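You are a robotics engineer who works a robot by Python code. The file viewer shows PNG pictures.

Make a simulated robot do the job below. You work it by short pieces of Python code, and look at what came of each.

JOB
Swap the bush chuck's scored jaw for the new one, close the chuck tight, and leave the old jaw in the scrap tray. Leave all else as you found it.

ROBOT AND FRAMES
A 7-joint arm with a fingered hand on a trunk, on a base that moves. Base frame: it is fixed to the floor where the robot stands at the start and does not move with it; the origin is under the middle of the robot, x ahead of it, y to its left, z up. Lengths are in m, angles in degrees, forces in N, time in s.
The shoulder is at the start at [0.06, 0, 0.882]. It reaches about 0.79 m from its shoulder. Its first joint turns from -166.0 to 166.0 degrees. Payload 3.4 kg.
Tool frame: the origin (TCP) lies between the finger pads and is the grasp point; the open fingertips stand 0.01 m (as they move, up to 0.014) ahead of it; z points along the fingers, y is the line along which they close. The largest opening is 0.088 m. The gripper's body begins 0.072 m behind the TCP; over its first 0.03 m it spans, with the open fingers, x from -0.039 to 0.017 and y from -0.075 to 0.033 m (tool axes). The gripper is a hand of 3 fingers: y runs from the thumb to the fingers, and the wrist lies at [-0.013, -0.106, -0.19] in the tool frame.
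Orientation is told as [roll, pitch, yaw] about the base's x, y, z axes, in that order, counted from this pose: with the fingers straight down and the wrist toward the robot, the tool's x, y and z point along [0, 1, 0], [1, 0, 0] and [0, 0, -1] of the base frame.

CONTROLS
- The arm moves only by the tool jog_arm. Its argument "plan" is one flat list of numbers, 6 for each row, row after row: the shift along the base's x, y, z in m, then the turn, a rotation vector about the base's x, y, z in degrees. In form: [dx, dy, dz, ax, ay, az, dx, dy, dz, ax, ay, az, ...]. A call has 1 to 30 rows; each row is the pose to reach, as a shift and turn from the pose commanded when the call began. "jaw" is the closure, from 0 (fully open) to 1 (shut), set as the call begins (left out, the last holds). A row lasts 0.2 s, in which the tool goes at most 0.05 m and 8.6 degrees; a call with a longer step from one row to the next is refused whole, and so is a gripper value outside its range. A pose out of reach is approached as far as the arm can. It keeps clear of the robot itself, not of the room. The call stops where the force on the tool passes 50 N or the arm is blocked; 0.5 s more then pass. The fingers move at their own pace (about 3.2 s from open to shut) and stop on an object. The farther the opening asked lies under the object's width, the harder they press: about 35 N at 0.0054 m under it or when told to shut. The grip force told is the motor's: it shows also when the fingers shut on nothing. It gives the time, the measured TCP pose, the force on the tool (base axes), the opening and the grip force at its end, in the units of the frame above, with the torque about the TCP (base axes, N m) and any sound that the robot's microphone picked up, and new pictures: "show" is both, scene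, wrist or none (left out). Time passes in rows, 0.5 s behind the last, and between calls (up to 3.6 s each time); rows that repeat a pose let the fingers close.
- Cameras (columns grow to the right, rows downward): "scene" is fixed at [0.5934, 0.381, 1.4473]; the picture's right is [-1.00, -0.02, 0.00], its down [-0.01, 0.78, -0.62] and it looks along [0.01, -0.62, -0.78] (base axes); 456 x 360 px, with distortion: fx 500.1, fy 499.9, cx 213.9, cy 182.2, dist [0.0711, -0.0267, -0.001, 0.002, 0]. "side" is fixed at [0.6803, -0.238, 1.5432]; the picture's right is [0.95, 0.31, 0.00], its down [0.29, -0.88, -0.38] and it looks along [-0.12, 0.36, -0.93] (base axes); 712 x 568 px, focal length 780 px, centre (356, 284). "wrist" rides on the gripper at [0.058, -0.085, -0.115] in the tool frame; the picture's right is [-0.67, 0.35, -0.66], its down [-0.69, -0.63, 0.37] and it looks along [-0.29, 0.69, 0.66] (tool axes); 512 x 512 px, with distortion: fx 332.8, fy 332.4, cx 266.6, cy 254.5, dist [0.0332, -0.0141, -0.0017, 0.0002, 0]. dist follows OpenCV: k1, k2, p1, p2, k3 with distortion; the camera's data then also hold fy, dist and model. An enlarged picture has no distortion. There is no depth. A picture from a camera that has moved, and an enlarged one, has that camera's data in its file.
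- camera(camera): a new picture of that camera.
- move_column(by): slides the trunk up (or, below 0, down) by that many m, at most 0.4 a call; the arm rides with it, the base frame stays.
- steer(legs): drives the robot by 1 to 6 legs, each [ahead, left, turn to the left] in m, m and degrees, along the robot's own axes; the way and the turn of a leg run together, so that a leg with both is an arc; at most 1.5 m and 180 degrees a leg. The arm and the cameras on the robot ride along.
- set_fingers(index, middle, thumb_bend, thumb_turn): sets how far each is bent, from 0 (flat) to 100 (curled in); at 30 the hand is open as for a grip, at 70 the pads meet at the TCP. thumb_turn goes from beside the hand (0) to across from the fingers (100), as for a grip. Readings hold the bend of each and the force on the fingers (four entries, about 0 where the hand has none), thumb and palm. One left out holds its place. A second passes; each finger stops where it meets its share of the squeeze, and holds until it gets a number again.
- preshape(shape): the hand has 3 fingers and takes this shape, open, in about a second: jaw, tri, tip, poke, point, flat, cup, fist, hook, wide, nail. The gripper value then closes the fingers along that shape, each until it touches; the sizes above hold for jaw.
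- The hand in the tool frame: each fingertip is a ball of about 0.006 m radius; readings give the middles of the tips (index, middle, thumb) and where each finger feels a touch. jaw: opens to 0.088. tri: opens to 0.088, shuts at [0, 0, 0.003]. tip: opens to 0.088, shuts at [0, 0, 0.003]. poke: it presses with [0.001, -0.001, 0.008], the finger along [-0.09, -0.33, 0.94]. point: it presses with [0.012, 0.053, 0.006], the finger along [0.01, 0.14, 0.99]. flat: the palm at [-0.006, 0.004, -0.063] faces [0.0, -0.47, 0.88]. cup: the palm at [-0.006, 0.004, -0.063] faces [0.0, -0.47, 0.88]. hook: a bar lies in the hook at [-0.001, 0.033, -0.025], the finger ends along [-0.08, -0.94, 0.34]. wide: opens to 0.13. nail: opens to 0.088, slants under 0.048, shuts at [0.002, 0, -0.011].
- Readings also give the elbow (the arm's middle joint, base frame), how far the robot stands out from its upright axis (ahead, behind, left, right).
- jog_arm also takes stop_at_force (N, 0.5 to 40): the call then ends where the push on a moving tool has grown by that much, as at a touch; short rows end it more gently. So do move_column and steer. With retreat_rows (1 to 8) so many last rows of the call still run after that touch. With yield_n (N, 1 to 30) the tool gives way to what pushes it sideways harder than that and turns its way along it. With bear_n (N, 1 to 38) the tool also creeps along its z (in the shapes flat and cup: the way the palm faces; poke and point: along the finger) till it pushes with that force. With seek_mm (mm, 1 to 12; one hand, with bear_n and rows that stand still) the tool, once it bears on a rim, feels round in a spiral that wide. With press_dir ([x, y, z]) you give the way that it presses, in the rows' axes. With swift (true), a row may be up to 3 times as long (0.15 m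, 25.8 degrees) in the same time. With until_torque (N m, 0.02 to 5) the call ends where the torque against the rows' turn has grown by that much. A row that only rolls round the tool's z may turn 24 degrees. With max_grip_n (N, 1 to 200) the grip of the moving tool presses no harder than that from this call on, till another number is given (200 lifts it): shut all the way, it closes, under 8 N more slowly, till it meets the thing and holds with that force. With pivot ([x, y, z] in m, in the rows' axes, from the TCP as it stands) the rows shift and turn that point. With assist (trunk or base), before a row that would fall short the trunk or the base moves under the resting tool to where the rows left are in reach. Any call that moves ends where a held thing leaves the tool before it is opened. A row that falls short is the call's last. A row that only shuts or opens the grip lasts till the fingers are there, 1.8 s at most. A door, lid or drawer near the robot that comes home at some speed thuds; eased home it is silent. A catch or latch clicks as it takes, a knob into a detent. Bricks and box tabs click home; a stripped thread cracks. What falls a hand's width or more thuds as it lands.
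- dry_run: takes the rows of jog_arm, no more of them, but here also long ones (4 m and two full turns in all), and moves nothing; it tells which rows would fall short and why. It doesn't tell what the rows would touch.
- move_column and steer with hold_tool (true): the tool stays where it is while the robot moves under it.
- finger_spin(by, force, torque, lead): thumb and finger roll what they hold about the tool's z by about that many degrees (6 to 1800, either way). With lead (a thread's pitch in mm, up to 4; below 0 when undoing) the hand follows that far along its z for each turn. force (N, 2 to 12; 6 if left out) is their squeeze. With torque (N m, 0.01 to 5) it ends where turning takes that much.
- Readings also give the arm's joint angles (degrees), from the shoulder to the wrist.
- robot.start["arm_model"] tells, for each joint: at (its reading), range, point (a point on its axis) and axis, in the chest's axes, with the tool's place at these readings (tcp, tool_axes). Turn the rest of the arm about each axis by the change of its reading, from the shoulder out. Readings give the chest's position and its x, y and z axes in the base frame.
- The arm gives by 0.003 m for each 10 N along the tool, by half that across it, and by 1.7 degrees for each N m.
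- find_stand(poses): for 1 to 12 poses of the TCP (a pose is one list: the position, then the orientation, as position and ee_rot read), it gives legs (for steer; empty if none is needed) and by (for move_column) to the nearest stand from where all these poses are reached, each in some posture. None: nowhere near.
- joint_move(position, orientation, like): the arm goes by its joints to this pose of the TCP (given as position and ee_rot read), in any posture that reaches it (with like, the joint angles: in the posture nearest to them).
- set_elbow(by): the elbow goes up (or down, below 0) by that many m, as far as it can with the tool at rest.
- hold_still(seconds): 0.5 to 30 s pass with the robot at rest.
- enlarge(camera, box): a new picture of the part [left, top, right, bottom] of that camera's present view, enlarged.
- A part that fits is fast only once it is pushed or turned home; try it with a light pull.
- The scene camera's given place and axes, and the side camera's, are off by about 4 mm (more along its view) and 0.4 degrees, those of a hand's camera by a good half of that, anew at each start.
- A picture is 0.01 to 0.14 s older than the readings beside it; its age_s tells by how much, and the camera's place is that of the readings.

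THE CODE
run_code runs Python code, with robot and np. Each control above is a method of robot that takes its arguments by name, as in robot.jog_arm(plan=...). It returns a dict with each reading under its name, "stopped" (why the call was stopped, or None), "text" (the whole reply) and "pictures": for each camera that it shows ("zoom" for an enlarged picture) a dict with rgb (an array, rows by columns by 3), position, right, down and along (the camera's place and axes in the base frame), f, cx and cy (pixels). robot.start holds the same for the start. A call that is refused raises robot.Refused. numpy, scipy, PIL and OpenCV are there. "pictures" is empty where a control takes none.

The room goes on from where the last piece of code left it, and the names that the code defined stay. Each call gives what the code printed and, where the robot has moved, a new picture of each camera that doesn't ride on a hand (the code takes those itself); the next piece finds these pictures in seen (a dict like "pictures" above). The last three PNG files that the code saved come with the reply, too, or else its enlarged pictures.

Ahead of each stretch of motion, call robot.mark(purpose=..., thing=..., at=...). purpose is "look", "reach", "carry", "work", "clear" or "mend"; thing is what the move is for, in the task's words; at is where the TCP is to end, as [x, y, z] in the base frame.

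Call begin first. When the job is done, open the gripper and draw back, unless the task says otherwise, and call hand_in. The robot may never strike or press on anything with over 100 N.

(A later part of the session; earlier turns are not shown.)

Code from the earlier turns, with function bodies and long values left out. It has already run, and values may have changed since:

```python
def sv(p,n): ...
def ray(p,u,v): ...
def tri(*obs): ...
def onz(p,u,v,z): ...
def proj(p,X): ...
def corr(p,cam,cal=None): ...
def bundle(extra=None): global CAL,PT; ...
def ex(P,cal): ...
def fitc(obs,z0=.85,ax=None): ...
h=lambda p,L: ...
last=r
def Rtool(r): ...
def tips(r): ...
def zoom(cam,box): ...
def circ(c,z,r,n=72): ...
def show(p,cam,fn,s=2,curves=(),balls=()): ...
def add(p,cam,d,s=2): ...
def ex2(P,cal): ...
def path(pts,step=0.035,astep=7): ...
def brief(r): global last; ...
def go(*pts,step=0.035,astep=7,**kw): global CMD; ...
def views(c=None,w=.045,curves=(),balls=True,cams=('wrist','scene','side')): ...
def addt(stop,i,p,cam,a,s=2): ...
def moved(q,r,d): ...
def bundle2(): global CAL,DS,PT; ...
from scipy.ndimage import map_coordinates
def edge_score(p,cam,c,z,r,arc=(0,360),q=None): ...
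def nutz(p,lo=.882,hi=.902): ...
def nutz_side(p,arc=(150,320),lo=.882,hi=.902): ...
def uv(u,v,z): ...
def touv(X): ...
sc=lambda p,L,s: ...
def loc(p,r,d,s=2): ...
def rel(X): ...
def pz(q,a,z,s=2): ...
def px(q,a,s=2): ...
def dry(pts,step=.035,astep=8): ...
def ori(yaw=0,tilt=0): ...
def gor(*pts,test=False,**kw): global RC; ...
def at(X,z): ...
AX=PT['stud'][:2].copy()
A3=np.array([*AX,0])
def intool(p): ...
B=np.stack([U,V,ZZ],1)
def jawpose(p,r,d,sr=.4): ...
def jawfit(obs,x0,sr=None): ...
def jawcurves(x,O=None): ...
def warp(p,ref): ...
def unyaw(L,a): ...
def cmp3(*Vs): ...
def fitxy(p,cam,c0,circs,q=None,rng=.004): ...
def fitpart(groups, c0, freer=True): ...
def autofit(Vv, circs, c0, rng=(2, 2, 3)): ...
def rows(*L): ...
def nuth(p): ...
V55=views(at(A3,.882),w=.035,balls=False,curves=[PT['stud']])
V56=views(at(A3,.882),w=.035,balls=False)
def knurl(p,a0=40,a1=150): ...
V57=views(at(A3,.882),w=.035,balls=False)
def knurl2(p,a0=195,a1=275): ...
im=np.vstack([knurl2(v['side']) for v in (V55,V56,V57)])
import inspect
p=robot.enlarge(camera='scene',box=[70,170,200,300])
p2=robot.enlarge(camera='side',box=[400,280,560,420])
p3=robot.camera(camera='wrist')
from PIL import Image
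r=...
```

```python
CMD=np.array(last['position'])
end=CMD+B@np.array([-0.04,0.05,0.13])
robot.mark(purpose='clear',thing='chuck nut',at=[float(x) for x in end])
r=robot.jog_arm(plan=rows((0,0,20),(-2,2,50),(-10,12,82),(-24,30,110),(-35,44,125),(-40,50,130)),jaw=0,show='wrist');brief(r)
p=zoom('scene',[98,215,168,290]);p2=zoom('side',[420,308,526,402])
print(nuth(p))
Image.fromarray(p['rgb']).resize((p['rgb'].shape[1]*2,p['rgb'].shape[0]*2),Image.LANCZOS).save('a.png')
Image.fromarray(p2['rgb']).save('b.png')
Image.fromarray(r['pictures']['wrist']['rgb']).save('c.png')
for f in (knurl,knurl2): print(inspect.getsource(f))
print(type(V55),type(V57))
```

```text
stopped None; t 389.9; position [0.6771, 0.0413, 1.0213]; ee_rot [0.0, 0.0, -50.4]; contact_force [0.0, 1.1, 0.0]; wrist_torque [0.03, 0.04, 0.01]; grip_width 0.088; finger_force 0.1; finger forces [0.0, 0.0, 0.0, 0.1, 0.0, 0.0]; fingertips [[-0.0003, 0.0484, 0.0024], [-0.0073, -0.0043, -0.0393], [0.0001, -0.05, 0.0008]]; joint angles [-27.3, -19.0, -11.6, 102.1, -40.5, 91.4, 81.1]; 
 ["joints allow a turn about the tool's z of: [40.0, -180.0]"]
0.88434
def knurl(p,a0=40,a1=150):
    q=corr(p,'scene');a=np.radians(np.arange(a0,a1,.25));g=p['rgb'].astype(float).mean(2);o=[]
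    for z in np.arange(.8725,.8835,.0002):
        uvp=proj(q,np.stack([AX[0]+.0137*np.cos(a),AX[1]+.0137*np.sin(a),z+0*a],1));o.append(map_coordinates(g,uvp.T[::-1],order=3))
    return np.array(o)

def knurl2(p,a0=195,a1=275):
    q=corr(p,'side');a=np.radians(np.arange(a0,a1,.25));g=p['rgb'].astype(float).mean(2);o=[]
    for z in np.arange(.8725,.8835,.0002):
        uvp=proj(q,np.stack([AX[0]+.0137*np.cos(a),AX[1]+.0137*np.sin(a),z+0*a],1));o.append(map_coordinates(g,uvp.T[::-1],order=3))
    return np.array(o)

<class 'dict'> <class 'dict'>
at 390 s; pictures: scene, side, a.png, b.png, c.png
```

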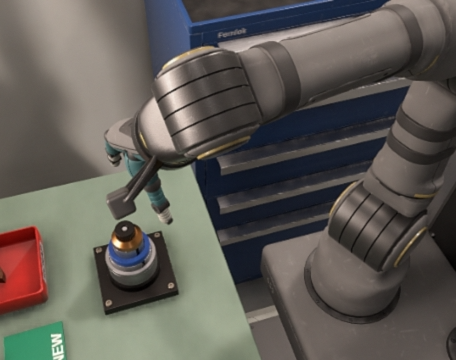

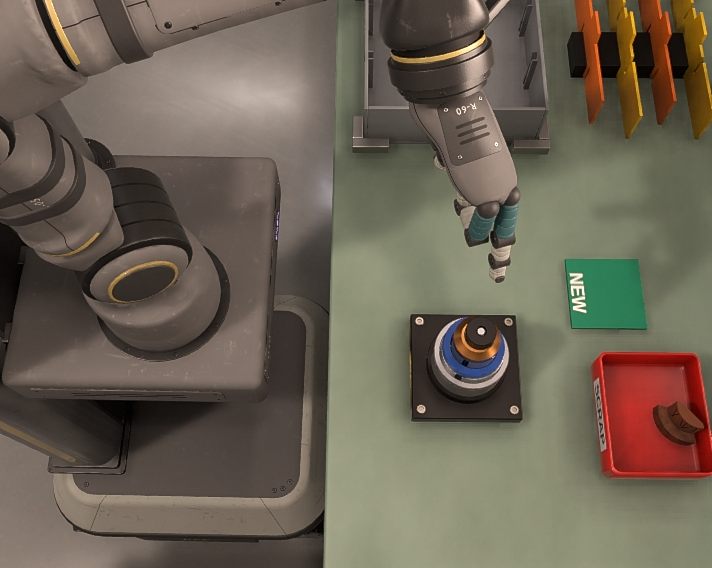

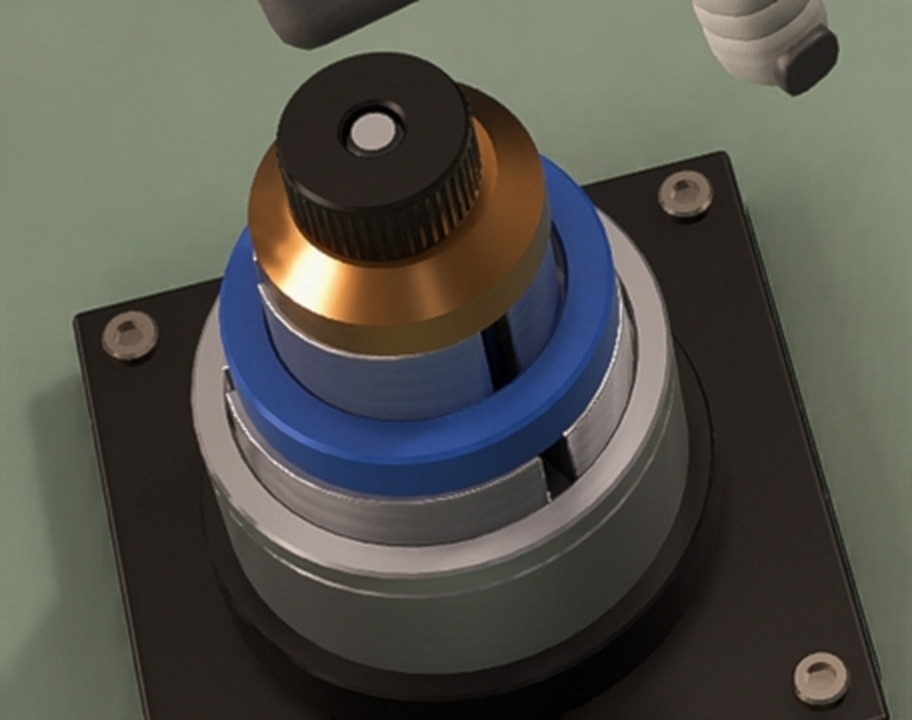

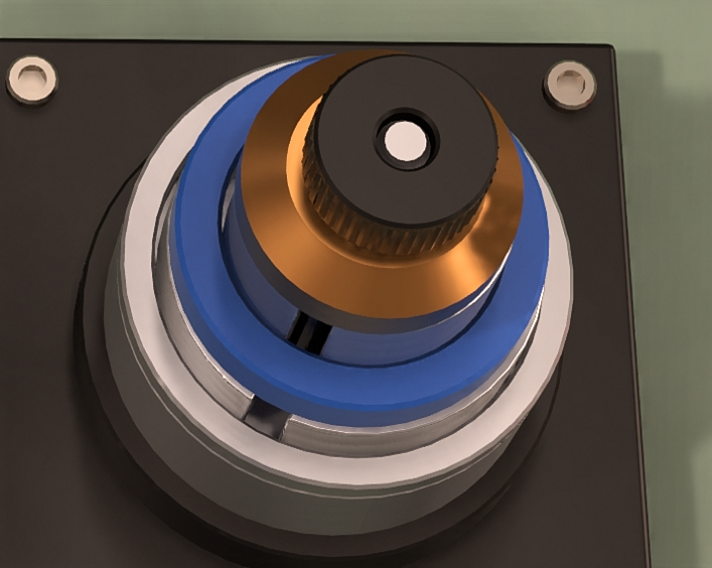

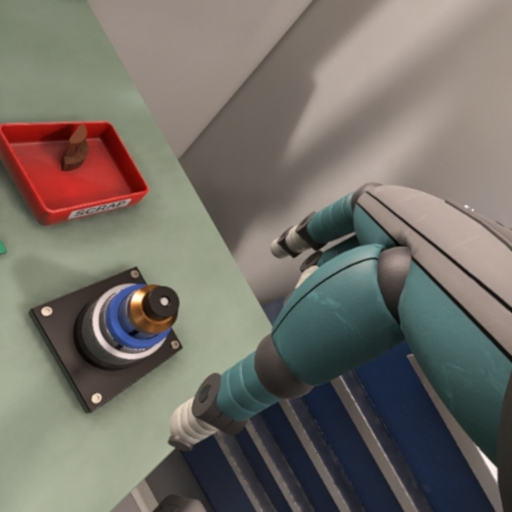

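```python
print(V55.keys(),V57.keys())
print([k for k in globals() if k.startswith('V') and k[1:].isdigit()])
def phase(K):
    s=K[8:-8].mean(0); from scipy.ndimage import gaussian_filter1d
    s=(s-gaussian_filter1d(s,20))/gaussian_filter1d(s,20); a=np.arange(len(s))*.25; w=np.hanning(len(s))
    ns=np.arange(24,60); F=np.array([np.sum(s*w*np.exp(-1j*np.radians(a)*n)) for n in ns]); i=np.argmax(abs(F))
    return ns[i],{int(n):round(float(-np.degrees(np.angle(F[n-24]))/n),2) for n in (36,40)}
ims=[]
for nm,Vv in (('55',V55),('57',V57),('now',{'scene':p,'side':p2})):
    for cam,f in (('scene',knurl),('side',knurl2)):
        if cam in Vv:
            K=f(Vv[cam]);print(nm,cam,phase(K), nuth(Vv[cam]) if cam=='scene' else '')
            if cam=='scene': ims.append(K)
print([nuth(zoom('scene',[98,215,168,290])) for _ in range(4)])
Image.fromarray(np.clip(np.vstack(ims)*4,0,255).astype(np.uint8)).resize((880,660),Image.BICUBIC).save('a.png')
Image.fromarray(np.hstack([V55['scene']['rgb'],V57['scene']['rgb'],p['rgb']])).save('b.png')
Image.fromarray(np.hstack([robot.start['pictures']['side']['rgb'],seen['side']['rgb']]) if 'side' in robot.start['pictures'] else seen['side']['rgb']).save('c.png')
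```

```text
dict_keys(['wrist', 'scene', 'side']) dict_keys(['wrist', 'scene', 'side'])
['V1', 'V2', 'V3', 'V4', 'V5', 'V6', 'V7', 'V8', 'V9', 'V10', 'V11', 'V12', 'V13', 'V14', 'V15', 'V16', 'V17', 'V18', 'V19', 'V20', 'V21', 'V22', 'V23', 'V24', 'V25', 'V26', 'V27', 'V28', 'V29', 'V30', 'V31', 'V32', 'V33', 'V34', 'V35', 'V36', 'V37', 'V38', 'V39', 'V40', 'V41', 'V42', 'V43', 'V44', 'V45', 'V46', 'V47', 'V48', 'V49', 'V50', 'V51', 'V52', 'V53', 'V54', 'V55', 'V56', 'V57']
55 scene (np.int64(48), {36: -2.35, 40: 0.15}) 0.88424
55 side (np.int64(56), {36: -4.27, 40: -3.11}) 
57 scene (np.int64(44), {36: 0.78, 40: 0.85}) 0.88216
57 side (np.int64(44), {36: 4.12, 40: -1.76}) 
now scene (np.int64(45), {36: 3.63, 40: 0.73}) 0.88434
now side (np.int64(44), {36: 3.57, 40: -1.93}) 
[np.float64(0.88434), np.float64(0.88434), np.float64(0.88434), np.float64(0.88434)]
at 390 s; pictures: a.png, b.png, c.png
```

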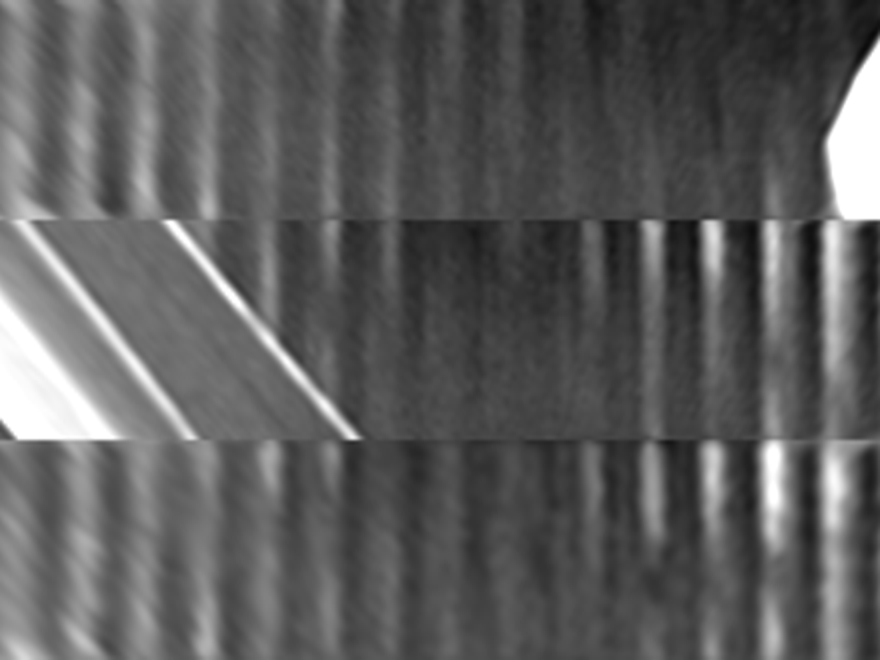

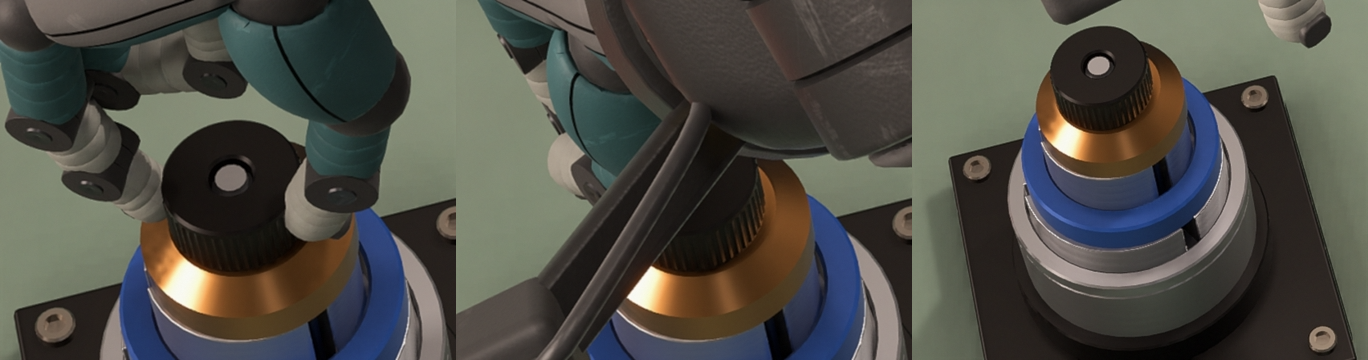

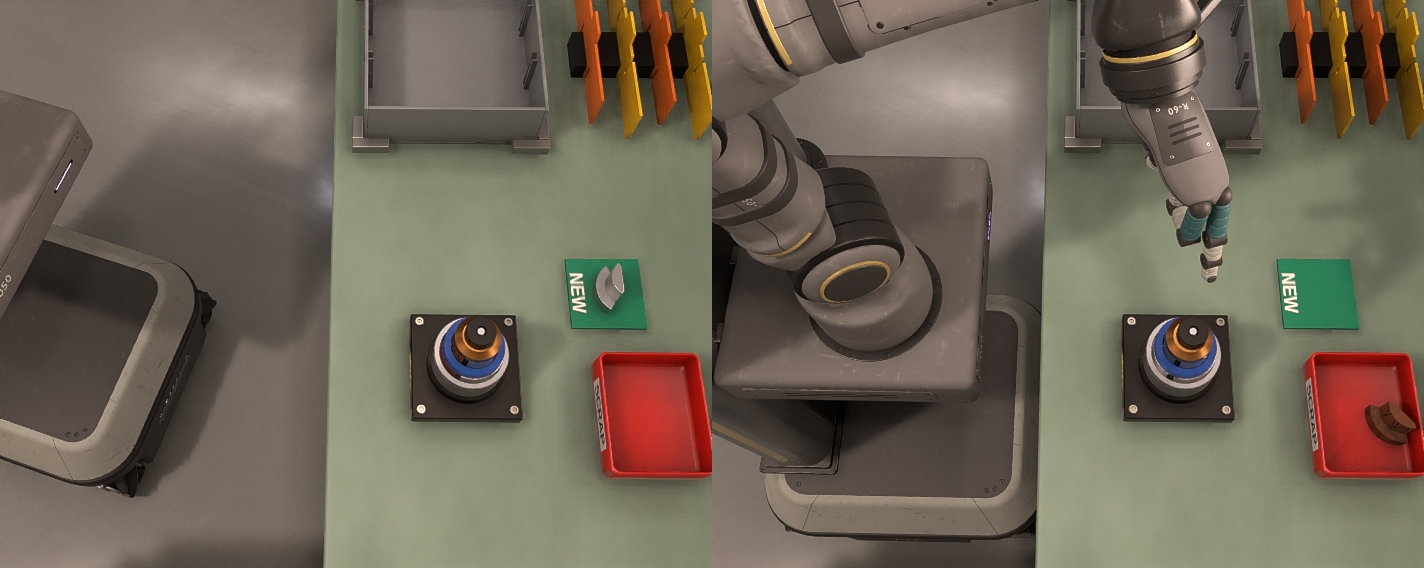

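Request:
hand_in()

```text
Handed in.
```

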